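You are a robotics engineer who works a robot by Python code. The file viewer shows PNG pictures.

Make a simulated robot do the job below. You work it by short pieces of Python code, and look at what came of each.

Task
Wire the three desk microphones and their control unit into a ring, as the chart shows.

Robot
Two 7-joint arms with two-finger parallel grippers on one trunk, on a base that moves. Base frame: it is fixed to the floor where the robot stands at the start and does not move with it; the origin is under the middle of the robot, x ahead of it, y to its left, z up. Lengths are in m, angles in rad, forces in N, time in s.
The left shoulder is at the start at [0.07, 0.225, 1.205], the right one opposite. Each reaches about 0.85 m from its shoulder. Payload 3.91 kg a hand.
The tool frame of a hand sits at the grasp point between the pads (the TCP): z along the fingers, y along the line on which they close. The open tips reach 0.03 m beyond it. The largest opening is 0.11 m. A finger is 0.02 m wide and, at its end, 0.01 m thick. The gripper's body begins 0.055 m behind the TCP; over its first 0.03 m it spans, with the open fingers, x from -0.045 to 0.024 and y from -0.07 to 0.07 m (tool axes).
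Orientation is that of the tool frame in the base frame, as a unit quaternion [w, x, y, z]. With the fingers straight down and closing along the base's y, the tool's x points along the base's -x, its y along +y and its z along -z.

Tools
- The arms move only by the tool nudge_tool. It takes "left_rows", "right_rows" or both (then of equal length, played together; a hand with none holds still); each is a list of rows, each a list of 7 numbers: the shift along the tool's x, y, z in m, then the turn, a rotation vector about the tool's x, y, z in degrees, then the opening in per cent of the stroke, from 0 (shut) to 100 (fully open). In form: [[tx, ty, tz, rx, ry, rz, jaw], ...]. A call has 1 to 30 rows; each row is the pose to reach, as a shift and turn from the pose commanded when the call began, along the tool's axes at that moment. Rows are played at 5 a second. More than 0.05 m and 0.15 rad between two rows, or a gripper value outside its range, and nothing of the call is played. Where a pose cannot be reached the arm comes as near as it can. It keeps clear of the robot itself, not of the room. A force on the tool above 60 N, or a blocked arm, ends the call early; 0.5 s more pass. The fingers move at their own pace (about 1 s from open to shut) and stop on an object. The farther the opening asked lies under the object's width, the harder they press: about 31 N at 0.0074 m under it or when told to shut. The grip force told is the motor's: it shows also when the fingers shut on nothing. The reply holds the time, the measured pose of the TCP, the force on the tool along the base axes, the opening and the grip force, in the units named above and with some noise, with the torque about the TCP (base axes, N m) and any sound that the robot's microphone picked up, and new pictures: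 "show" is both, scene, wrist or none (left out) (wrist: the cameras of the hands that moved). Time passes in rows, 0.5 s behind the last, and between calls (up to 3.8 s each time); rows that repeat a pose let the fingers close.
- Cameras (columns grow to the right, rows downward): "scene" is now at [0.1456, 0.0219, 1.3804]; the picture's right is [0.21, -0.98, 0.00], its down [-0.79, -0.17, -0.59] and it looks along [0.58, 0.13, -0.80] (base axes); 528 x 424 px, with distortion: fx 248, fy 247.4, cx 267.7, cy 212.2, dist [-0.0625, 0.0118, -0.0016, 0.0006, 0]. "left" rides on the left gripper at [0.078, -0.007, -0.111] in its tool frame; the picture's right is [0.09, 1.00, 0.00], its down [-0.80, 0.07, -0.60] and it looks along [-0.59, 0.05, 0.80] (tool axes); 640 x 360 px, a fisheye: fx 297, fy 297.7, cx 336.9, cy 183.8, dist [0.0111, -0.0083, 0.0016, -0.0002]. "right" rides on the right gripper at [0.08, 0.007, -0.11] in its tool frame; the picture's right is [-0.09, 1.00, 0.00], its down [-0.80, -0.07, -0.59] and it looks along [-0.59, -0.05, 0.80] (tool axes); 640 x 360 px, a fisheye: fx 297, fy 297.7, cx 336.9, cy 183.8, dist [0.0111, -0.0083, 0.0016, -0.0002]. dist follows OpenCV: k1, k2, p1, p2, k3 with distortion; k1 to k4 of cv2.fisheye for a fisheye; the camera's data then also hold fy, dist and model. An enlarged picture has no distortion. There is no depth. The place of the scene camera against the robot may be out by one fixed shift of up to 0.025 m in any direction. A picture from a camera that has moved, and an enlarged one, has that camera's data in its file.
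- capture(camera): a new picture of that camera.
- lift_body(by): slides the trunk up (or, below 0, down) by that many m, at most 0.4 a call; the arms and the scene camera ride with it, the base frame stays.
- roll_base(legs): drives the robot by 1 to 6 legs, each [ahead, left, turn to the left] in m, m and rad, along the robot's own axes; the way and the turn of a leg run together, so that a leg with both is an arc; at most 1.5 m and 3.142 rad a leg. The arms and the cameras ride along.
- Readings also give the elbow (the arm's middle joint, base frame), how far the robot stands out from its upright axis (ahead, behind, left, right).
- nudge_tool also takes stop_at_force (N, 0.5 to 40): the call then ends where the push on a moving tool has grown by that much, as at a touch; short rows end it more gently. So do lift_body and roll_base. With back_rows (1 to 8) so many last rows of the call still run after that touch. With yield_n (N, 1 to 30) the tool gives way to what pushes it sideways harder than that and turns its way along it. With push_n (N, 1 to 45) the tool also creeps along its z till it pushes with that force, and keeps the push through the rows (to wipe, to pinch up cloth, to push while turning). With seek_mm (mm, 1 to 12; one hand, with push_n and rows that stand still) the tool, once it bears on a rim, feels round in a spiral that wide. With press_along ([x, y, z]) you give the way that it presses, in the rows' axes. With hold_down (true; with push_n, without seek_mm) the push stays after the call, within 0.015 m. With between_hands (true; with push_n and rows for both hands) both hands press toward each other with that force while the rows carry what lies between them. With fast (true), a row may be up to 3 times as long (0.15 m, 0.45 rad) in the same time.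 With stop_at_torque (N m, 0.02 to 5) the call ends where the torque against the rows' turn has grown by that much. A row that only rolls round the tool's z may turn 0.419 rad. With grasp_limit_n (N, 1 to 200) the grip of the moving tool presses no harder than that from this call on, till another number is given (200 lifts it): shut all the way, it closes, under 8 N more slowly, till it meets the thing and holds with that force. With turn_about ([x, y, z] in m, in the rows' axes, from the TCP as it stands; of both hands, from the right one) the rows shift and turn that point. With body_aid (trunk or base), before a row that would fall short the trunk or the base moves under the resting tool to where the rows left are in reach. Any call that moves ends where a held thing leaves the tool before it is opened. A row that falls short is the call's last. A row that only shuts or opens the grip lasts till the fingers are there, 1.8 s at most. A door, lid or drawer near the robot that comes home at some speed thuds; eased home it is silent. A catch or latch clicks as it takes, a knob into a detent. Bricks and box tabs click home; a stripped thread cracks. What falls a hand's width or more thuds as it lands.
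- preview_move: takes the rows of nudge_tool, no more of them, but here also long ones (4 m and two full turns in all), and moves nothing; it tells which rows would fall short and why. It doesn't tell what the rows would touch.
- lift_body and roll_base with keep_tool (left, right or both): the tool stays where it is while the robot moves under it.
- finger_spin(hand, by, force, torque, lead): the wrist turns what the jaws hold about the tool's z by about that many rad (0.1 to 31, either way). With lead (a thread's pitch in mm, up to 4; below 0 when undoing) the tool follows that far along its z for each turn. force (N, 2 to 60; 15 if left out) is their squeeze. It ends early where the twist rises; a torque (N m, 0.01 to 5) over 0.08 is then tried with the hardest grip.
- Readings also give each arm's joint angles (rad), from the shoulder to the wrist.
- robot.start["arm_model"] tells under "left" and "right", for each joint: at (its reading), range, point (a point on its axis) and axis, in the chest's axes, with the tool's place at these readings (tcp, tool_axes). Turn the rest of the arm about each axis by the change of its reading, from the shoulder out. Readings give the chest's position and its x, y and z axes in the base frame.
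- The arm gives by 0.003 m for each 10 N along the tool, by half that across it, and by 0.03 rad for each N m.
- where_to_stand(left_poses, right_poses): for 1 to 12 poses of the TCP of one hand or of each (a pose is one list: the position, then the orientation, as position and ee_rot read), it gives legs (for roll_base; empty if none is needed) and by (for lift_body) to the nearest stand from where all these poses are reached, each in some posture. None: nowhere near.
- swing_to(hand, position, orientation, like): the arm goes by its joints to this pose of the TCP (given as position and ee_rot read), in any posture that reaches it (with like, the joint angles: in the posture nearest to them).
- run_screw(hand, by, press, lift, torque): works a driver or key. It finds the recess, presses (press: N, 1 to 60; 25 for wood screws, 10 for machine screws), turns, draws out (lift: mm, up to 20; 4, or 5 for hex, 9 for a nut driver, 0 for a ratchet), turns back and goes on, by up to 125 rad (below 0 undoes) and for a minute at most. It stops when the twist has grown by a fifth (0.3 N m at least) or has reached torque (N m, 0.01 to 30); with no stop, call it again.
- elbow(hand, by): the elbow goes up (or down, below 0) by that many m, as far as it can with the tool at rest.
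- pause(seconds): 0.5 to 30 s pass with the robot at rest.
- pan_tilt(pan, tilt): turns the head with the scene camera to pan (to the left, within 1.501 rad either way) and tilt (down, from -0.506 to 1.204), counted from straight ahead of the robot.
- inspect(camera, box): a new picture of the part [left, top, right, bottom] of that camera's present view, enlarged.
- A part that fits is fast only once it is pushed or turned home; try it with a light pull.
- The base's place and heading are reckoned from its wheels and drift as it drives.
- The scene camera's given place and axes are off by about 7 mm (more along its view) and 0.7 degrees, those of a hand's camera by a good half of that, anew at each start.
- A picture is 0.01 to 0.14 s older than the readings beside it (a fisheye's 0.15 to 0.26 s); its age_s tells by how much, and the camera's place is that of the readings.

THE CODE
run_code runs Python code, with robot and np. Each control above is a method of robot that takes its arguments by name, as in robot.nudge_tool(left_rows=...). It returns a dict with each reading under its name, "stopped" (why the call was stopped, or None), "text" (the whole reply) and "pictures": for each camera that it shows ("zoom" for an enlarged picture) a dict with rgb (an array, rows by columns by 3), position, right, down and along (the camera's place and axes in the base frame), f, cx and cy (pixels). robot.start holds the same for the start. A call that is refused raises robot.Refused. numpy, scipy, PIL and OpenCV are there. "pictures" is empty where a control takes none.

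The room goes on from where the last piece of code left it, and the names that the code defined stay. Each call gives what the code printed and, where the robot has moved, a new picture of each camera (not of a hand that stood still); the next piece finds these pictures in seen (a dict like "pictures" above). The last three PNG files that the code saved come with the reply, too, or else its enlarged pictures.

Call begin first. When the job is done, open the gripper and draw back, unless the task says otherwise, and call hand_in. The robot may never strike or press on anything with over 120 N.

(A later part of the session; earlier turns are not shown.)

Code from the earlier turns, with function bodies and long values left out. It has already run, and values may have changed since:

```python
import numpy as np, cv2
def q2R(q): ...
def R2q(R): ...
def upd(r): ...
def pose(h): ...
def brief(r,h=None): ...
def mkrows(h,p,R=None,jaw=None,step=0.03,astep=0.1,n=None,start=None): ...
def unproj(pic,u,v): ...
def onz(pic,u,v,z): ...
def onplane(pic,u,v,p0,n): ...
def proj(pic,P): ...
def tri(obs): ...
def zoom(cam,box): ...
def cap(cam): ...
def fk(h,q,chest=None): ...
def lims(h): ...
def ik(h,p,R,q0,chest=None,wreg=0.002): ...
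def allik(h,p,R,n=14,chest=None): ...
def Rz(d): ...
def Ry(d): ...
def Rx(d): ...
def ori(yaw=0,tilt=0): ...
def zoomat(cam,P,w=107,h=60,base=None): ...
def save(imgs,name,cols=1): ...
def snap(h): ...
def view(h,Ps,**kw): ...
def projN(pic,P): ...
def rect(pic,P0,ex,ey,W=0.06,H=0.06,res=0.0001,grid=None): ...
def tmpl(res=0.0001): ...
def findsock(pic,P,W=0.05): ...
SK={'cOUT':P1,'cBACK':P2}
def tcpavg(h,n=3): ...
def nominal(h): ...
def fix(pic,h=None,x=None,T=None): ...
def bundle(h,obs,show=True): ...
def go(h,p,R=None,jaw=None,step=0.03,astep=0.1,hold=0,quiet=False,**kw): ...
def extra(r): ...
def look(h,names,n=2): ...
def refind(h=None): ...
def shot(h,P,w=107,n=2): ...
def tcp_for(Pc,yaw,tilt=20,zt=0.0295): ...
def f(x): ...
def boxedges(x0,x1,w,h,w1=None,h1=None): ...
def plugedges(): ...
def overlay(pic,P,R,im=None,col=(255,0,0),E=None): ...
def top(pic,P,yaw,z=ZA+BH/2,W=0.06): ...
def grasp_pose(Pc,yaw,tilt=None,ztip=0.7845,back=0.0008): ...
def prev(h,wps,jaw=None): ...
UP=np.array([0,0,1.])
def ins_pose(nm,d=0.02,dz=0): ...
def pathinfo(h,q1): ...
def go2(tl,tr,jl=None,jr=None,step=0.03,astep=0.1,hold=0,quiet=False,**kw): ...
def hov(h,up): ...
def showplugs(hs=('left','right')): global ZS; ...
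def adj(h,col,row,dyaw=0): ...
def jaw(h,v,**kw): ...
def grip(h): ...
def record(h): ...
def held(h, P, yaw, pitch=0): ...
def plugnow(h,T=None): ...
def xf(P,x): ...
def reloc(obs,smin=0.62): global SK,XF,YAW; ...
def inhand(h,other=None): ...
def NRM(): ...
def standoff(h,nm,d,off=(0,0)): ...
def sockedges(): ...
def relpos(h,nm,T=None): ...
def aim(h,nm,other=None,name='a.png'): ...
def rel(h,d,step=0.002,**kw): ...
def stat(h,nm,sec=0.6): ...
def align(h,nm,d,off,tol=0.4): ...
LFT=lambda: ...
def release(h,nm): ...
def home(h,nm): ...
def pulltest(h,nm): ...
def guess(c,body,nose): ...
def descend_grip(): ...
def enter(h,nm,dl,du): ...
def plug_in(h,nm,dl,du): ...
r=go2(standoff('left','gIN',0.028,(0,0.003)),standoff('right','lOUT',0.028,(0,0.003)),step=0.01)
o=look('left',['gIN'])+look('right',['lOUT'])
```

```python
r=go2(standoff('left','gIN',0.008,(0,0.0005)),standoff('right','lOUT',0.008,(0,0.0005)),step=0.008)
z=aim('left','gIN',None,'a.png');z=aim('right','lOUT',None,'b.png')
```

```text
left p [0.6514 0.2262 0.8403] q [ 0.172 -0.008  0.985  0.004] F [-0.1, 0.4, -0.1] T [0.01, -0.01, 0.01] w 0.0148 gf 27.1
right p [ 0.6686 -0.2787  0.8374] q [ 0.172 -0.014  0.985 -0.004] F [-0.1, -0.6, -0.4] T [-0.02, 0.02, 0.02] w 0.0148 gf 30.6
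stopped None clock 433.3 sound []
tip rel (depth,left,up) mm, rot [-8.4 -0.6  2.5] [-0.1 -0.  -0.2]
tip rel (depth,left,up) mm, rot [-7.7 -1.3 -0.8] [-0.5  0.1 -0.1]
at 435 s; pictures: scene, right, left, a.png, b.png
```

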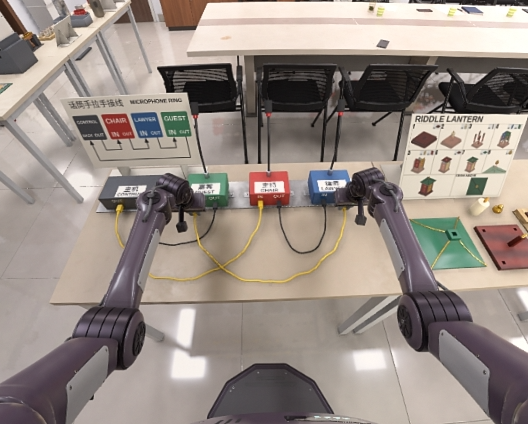

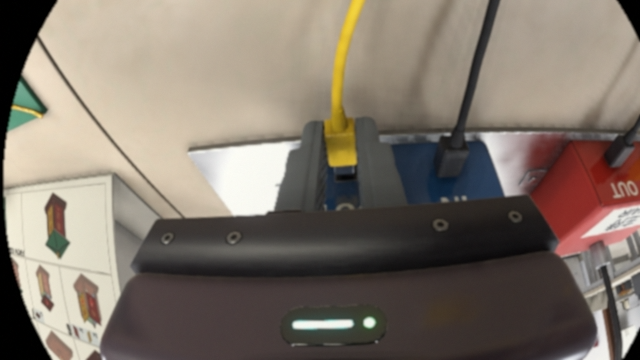

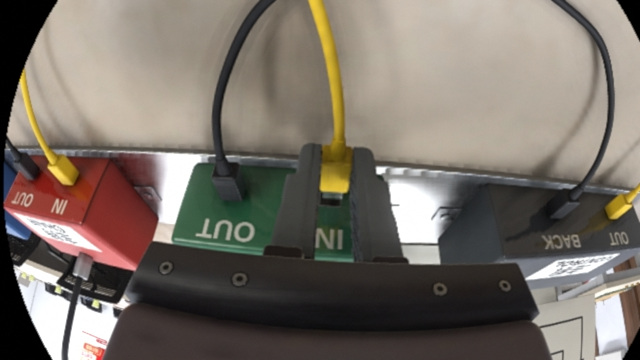

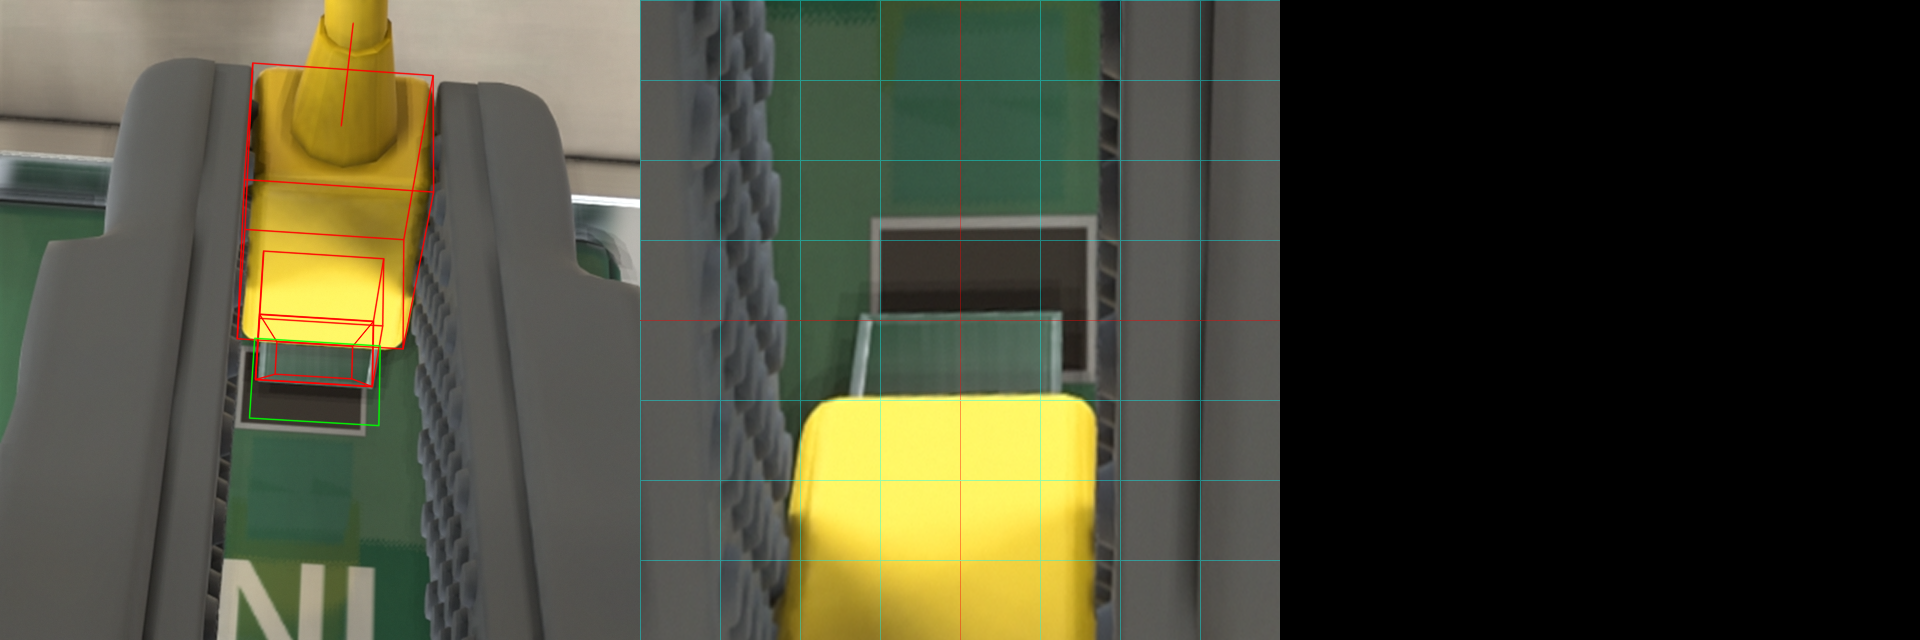

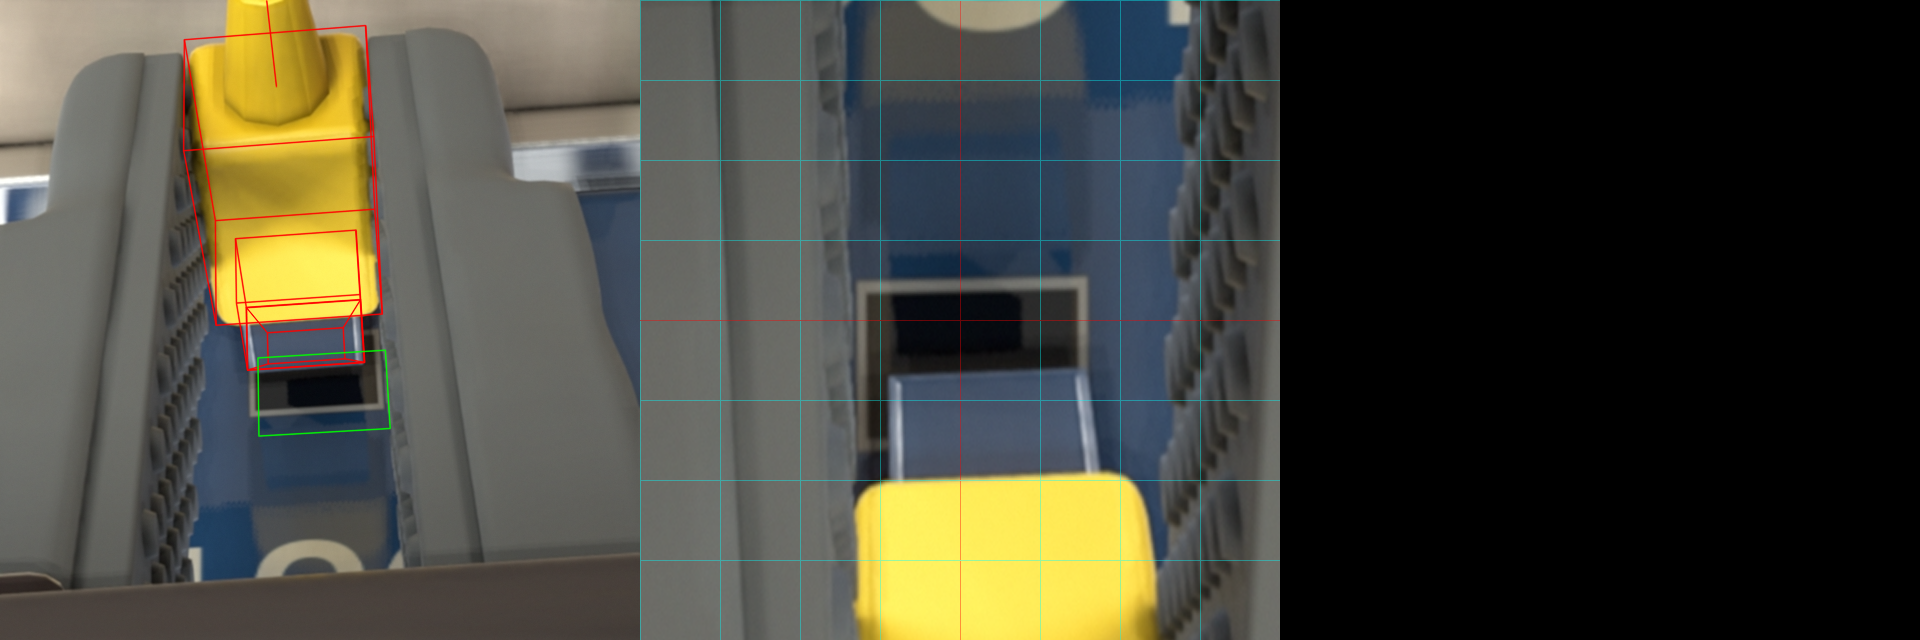

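```python
okl=plug_in('left','gIN',-0.0009,-0.001)
if okl: release('left','gIN')
save([shot('left',SK['gIN']-NRM()*0.012)],'a.png');z=aim('right','lOUT',None,'b.png')
```

```text
tip [10.2 -0.1 -1. ] [-0.1  0.2  0.1] F [-3.4  0.3 -1.5] T [0.03, 0.15, 0.02] w 0.0148
  !! heard: snap
tip [16.2 -0.6 -1.1] [ 0.2  1.1 -0.1] F [-20.7   0.8   3. ] T [-0.02, 0.34, 0.03] w 0.0148
tip [16.2 -0.7 -1.1] [ 0.1  1.  -0.3] F [-14.5   0.1   0.9] T [-0.02, 0.29, 0.02] w 0.0148
tip [16.4 -0.6 -1. ] [ 0.2  0.7 -0. ] F [-13.    0.2   0.3] T [-0.01, 0.25, 0.02] w 0.0148
tip [16.3 -0.6 -1. ] [ 0.2  0.6 -0. ] F [-8.2  0.3 -1.3] T [0.01, 0.2, 0.05] w 0.0148
tip [16.3 -0.6 -1. ] [ 0.1  0.5 -0.1] F [-3.  -0.9 -2.1] T [0.01, 0.16, 0.0] w 0.0148
tip [16.2 -0.5 -0.9] [ 0.2  0.3 -0.1] F [-2.1 -1.7 -6.5] T [0.0, 0.15, 0.01] w 0.0148
tip [15.6 -0.8 -1.3] [ 0.  -0.1 -0. ] F [ 3.4 -1.4 -3.9] T [-0.06, 0.06, 0.0] w 0.0148
tip [15.6 -0.9 -1.3] [-0.   0.1 -0.3] F [-3.3 -1.4 -1.4] T [-0.02, 0.11, -0.04] w 0.0148
tip rel (depth,left,up) mm, rot [-7.7 -0.1 -0.5] [-0.5  0.  -0.1]
at 461 s; pictures: scene, left, a.png, b.png
```

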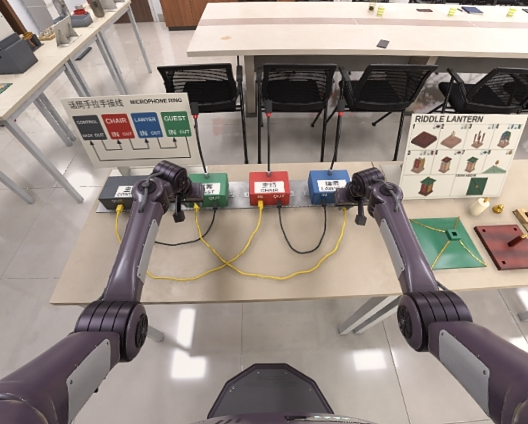

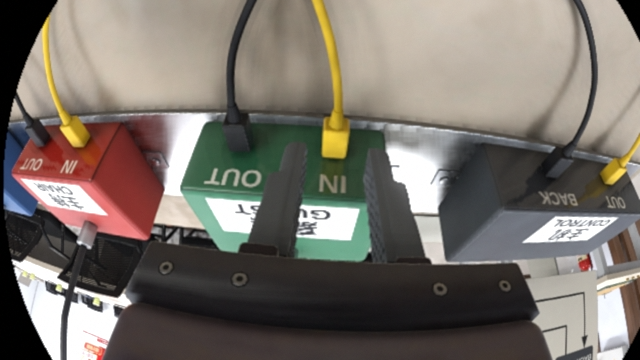

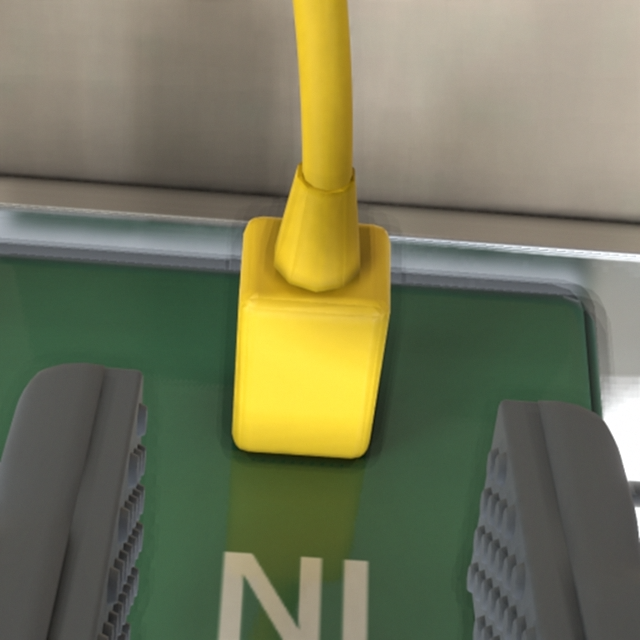

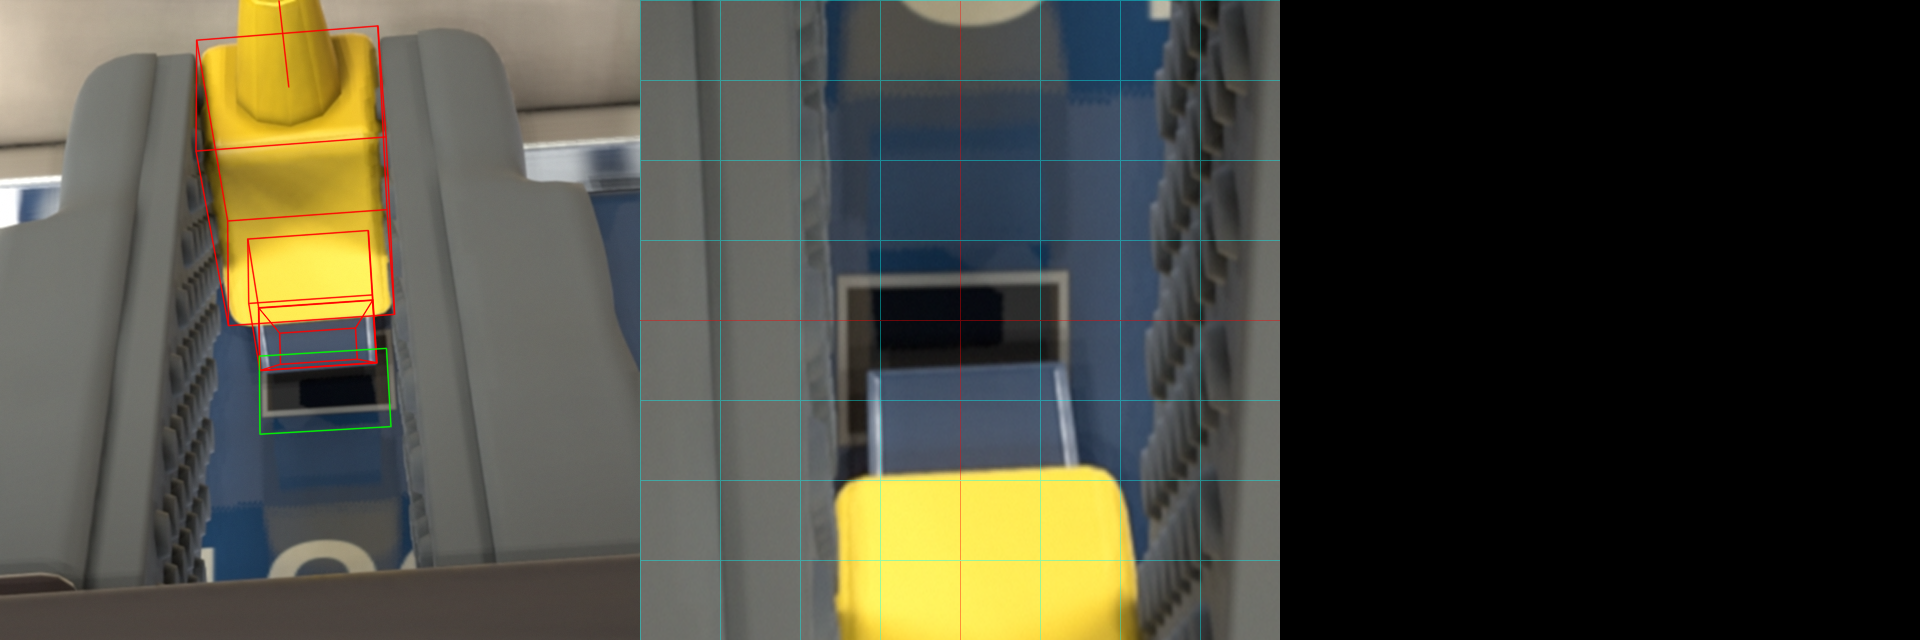

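```python
rel('right',LFT()*0.0006-UP*0.0003,step=0.002)
r=rel('right',NRM()*0.016,step=0.001,stop_at_force=7); stat('right','lOUT',1.0)
z=aim('right','lOUT',None,'b.png')
```

```text
!! stopped in row 16 (right hand): the force on the tool changed by as much as was asked; the commanded pose now lies on the row's line, as far along as the tool got
tip [4.7 0.2 0.3] [-0.5  0.  -0.1] F [ 0.3 -0.3  0.6] T [-0.03, 0.04, 0.01] w 0.0148
tip rel (depth,left,up) mm, rot [4.7 0.2 0.3] [-0.5  0.  -0.1]
at 468 s; pictures: scene, right, b.png
```

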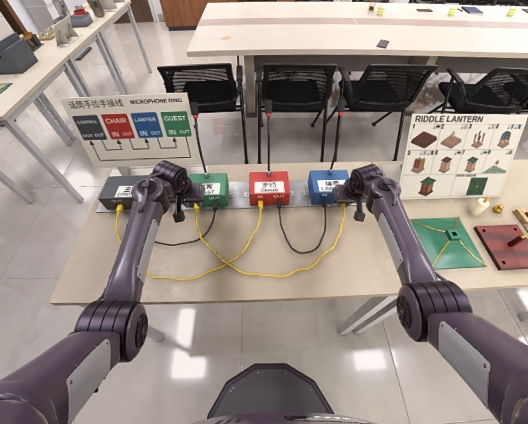

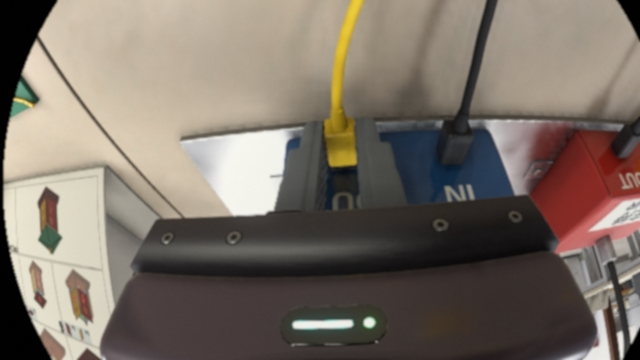

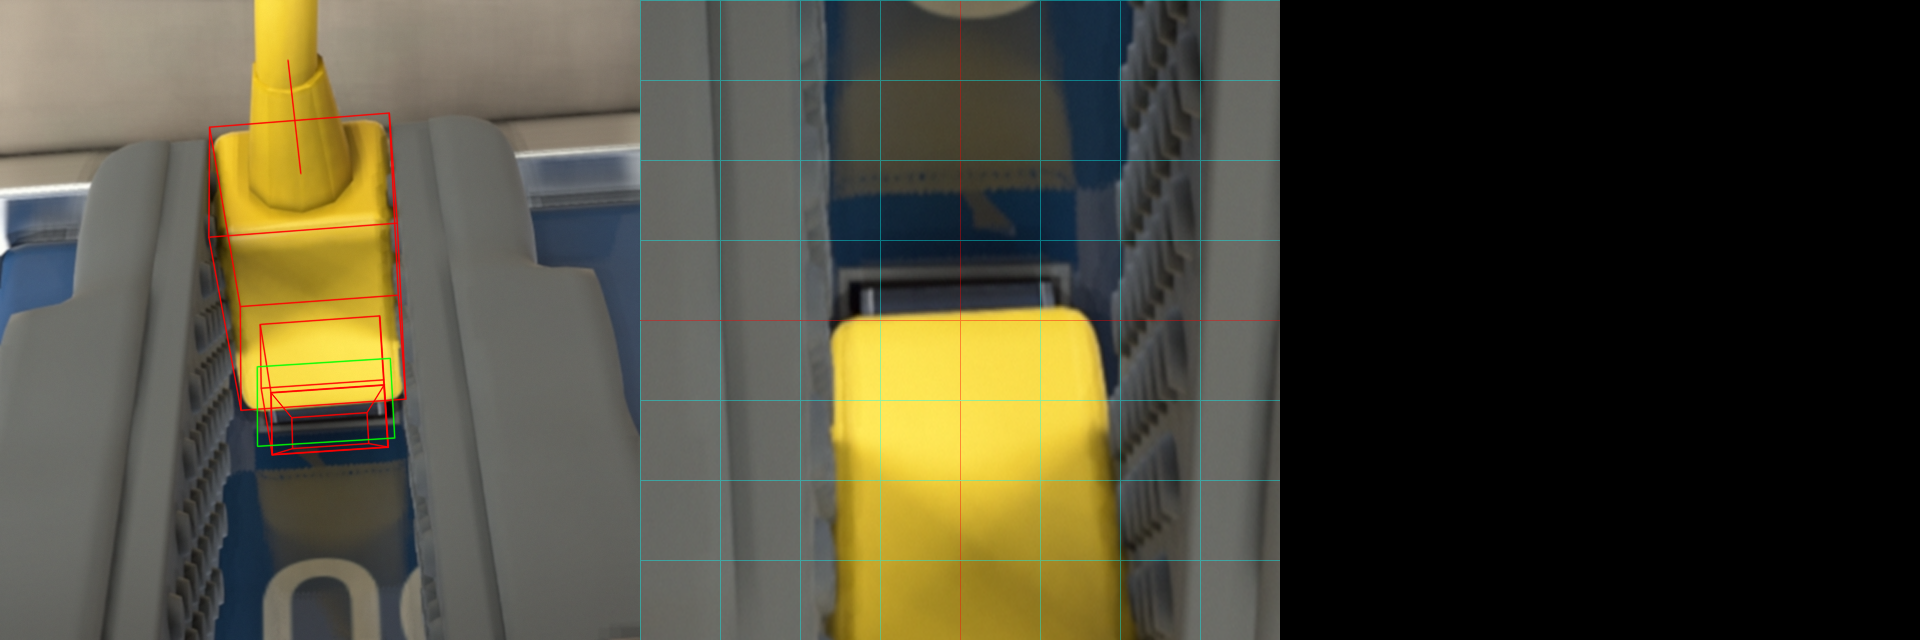

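```python
if home('right','lOUT'):
    pulltest('right','lOUT'); release('right','lOUT')
save([shot('right',SK['lOUT']-NRM()*0.012),shot('right',SK['lIN']-NRM()*0.012)],'a.png',2)
```

```text
!! heard: snap
  !! stopped in row 15 (right hand): the force on the tool changed by as much as was asked; the commanded pose now lies on the row's line, as far along as the tool got
tip [ 9.1 -0.2  1. ] [-0.6  0.6 -0.1] F [-6.7 -1.   2.1] T [-0.05, 0.1, -0.08] w 0.0148
tip [9.1 0.  1. ] [-0.5  0.1  0. ] F [ 1.1 -2.4  1.6] T [-0.03, -0.05, -0.16] w 0.0148
tip [ 9.  -0.1  1. ] [-0.5  0.1  0. ] F [ 4.   0.6 -2.6] T [-0.02, -0.02, -0.07] w 0.0148
tip [ 9. -0.  1.] [-0.5  0.6  0.2] F [-1.8  1.3 -4.4] T [0.02, 0.11, -0.07] w 0.0148
at 482 s; pictures: scene, right, a.png
```

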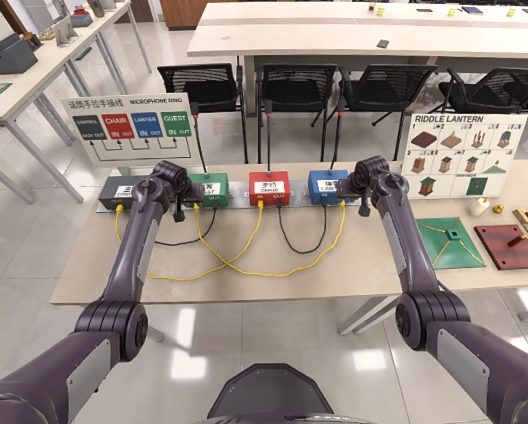

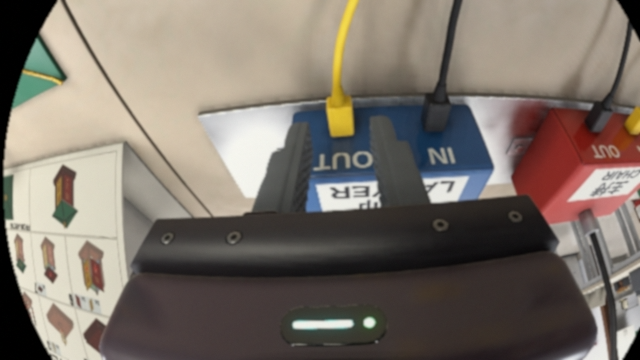

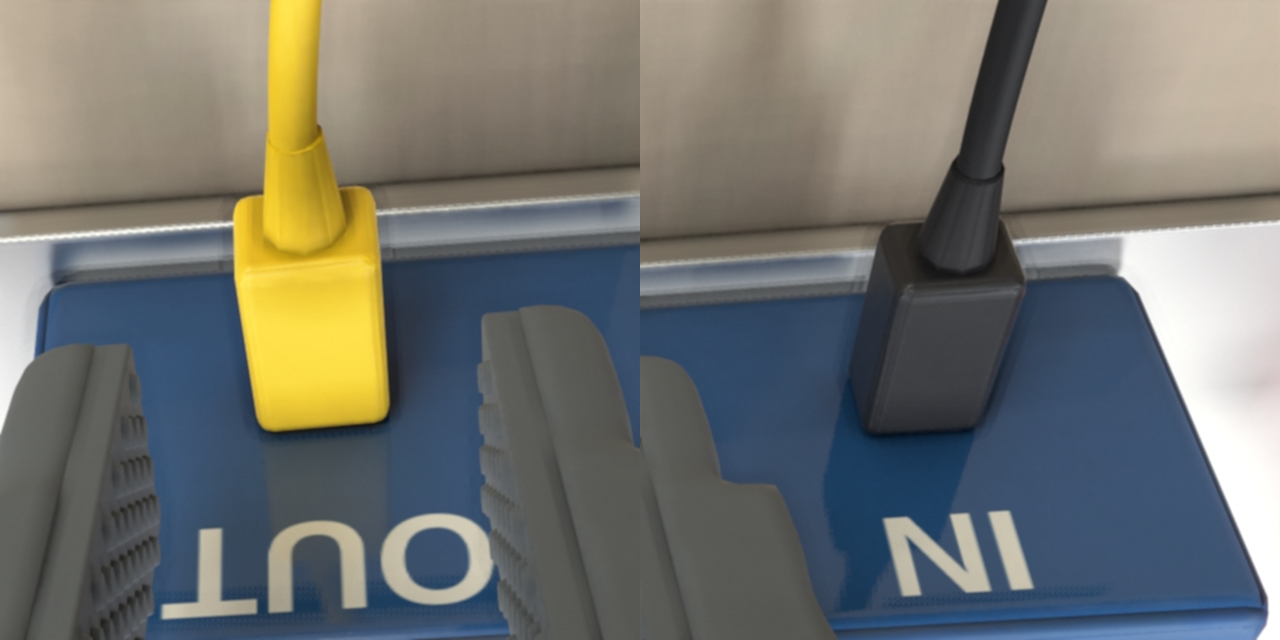

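```python
r=go2((np.array([0.63,0.22,0.91]),ori(0,20)),(np.array([0.63,-0.27,0.91]),ori(0,20)),jl=100,jr=100,step=0.015)
r=go2((np.array([0.62,0.36,0.91]),ori(0,20)),(np.array([0.63,-0.025,0.91]),ori(0,20)),step=0.02)
ims=[shot('left',SK[n]-NRM()*0.012,w=70) for n in ['cOUT','cBACK','gIN']]+[shot('right',SK[n]-NRM()*0.012,w=70) for n in ['gOUT','chIN','chOUT']]
save(ims,'a.png',3)
r=go2((np.array([0.50,0.38,0.93]),ori(0,20)),(np.array([0.50,-0.40,0.93]),ori(0,20)))
r=upd(robot.lift_body(by=0.06));extra(r)
r=upd(robot.roll_base(legs=[[-0.2,0.13,0]]));extra(r);brief(r)
r=upd(robot.pause(seconds=3));extra(r)
c=cap('scene');u,v=proj(c,[0.62,0.11,0.8])
save([zoom('scene',[u-135,v-110,u+135,v+70])],'b.png')
```

```text
left p [0.6316 0.2179 0.9093] q [ 0.172 -0.002  0.985  0.001] F [-0.2, -1.3, -0.3] T [0.02, 0.01, -0.02] w 0.1095 gf 0.1
right p [ 0.6325 -0.2719  0.9076] q [0.175 0.001 0.985 0.002] F [-0.3, 0.6, -0.4] T [-0.01, -0.03, -0.02] w 0.1099 gf 0.0
stopped None clock 483.9 sound []
left p [0.6184 0.3609 0.9104] q [ 0.174  0.002  0.985 -0.001] F [0.3, 0.1, -0.2] T [0.0, 0.02, 0.01] w 0.1095 gf 0.1
right p [ 0.6279 -0.0231  0.911 ] q [ 0.174  0.001  0.985 -0.001] F [0.0, 1.0, -0.3] T [0.03, 0.01, 0.02] w 0.1099 gf 0.0
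stopped None clock 487.7 sound []
left p [0.4995 0.3799 0.9311] q [ 0.174  0.002  0.985 -0.002] F [-0.1, -0.5, -0.2] T [0.04, -0.01, 0.0] w 0.1095 gf 0.1
right p [ 0.5022 -0.401   0.9291] q [0.174 0.001 0.985 0.   ] F [0.6, -0.2, -0.9] T [0.0, 0.02, 0.01] w 0.1099 gf 0.0
stopped None clock 497.2 sound []
left p [0.3007 0.5147 0.9902] q [ 0.175  0.001  0.985 -0.001] F [-0.1, -0.1, 0.1] T [0.01, -0.02, 0.01] w 0.1095 gf 0.1
right p [ 0.3023 -0.2669  0.9891] q [ 0.174 -0.004  0.985  0.001] F [0.4, -0.2, 0.3] T [0.04, -0.02, -0.05] w 0.1099 gf 0.0
stopped None clock 500.9 sound []
at 504 s; pictures: scene, right, left, a.png, b.png
```

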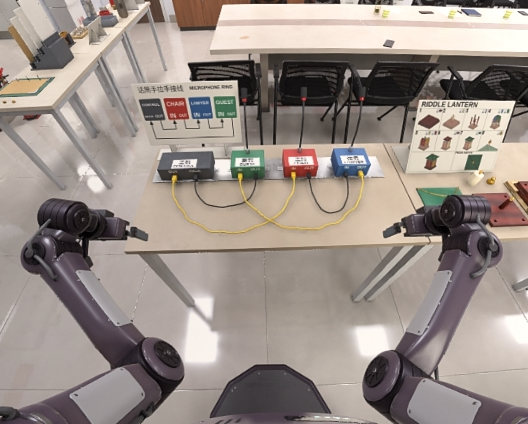

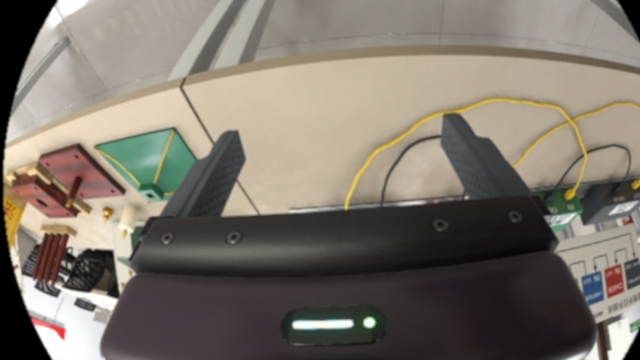

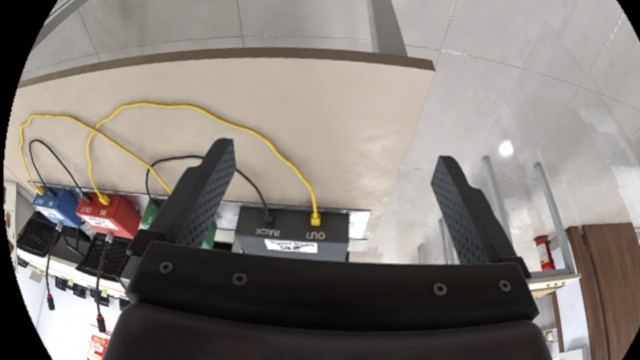

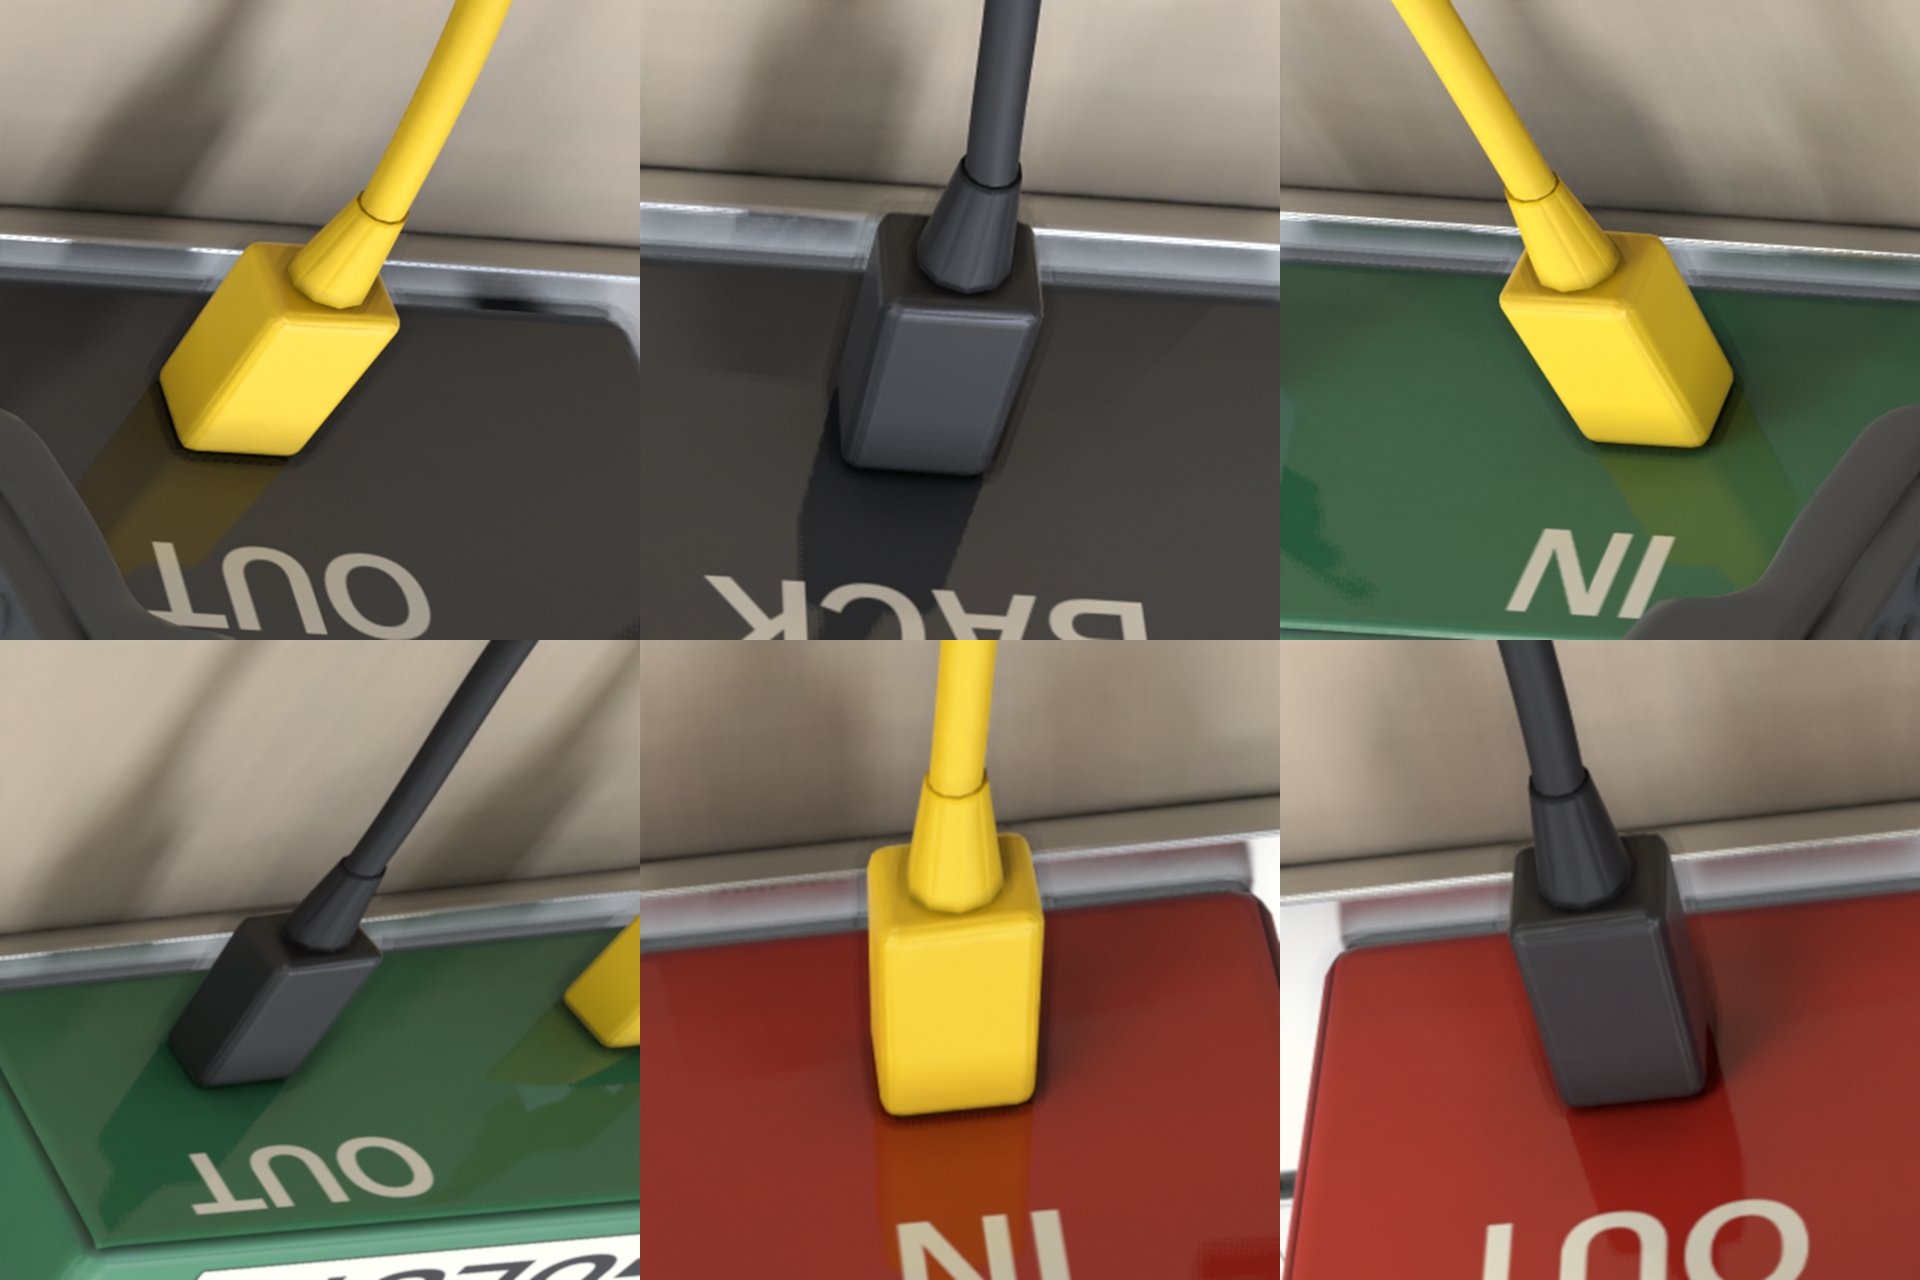

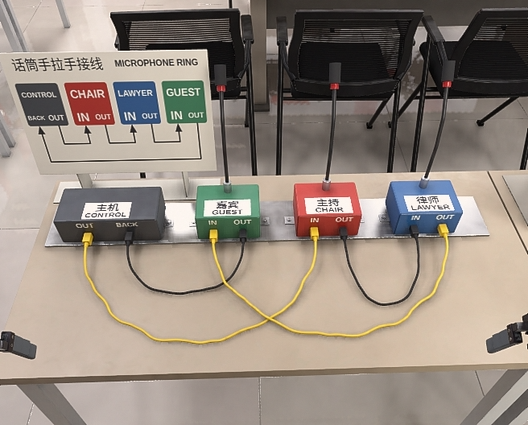

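Request:
hand_in()

```text
Handed in.
```

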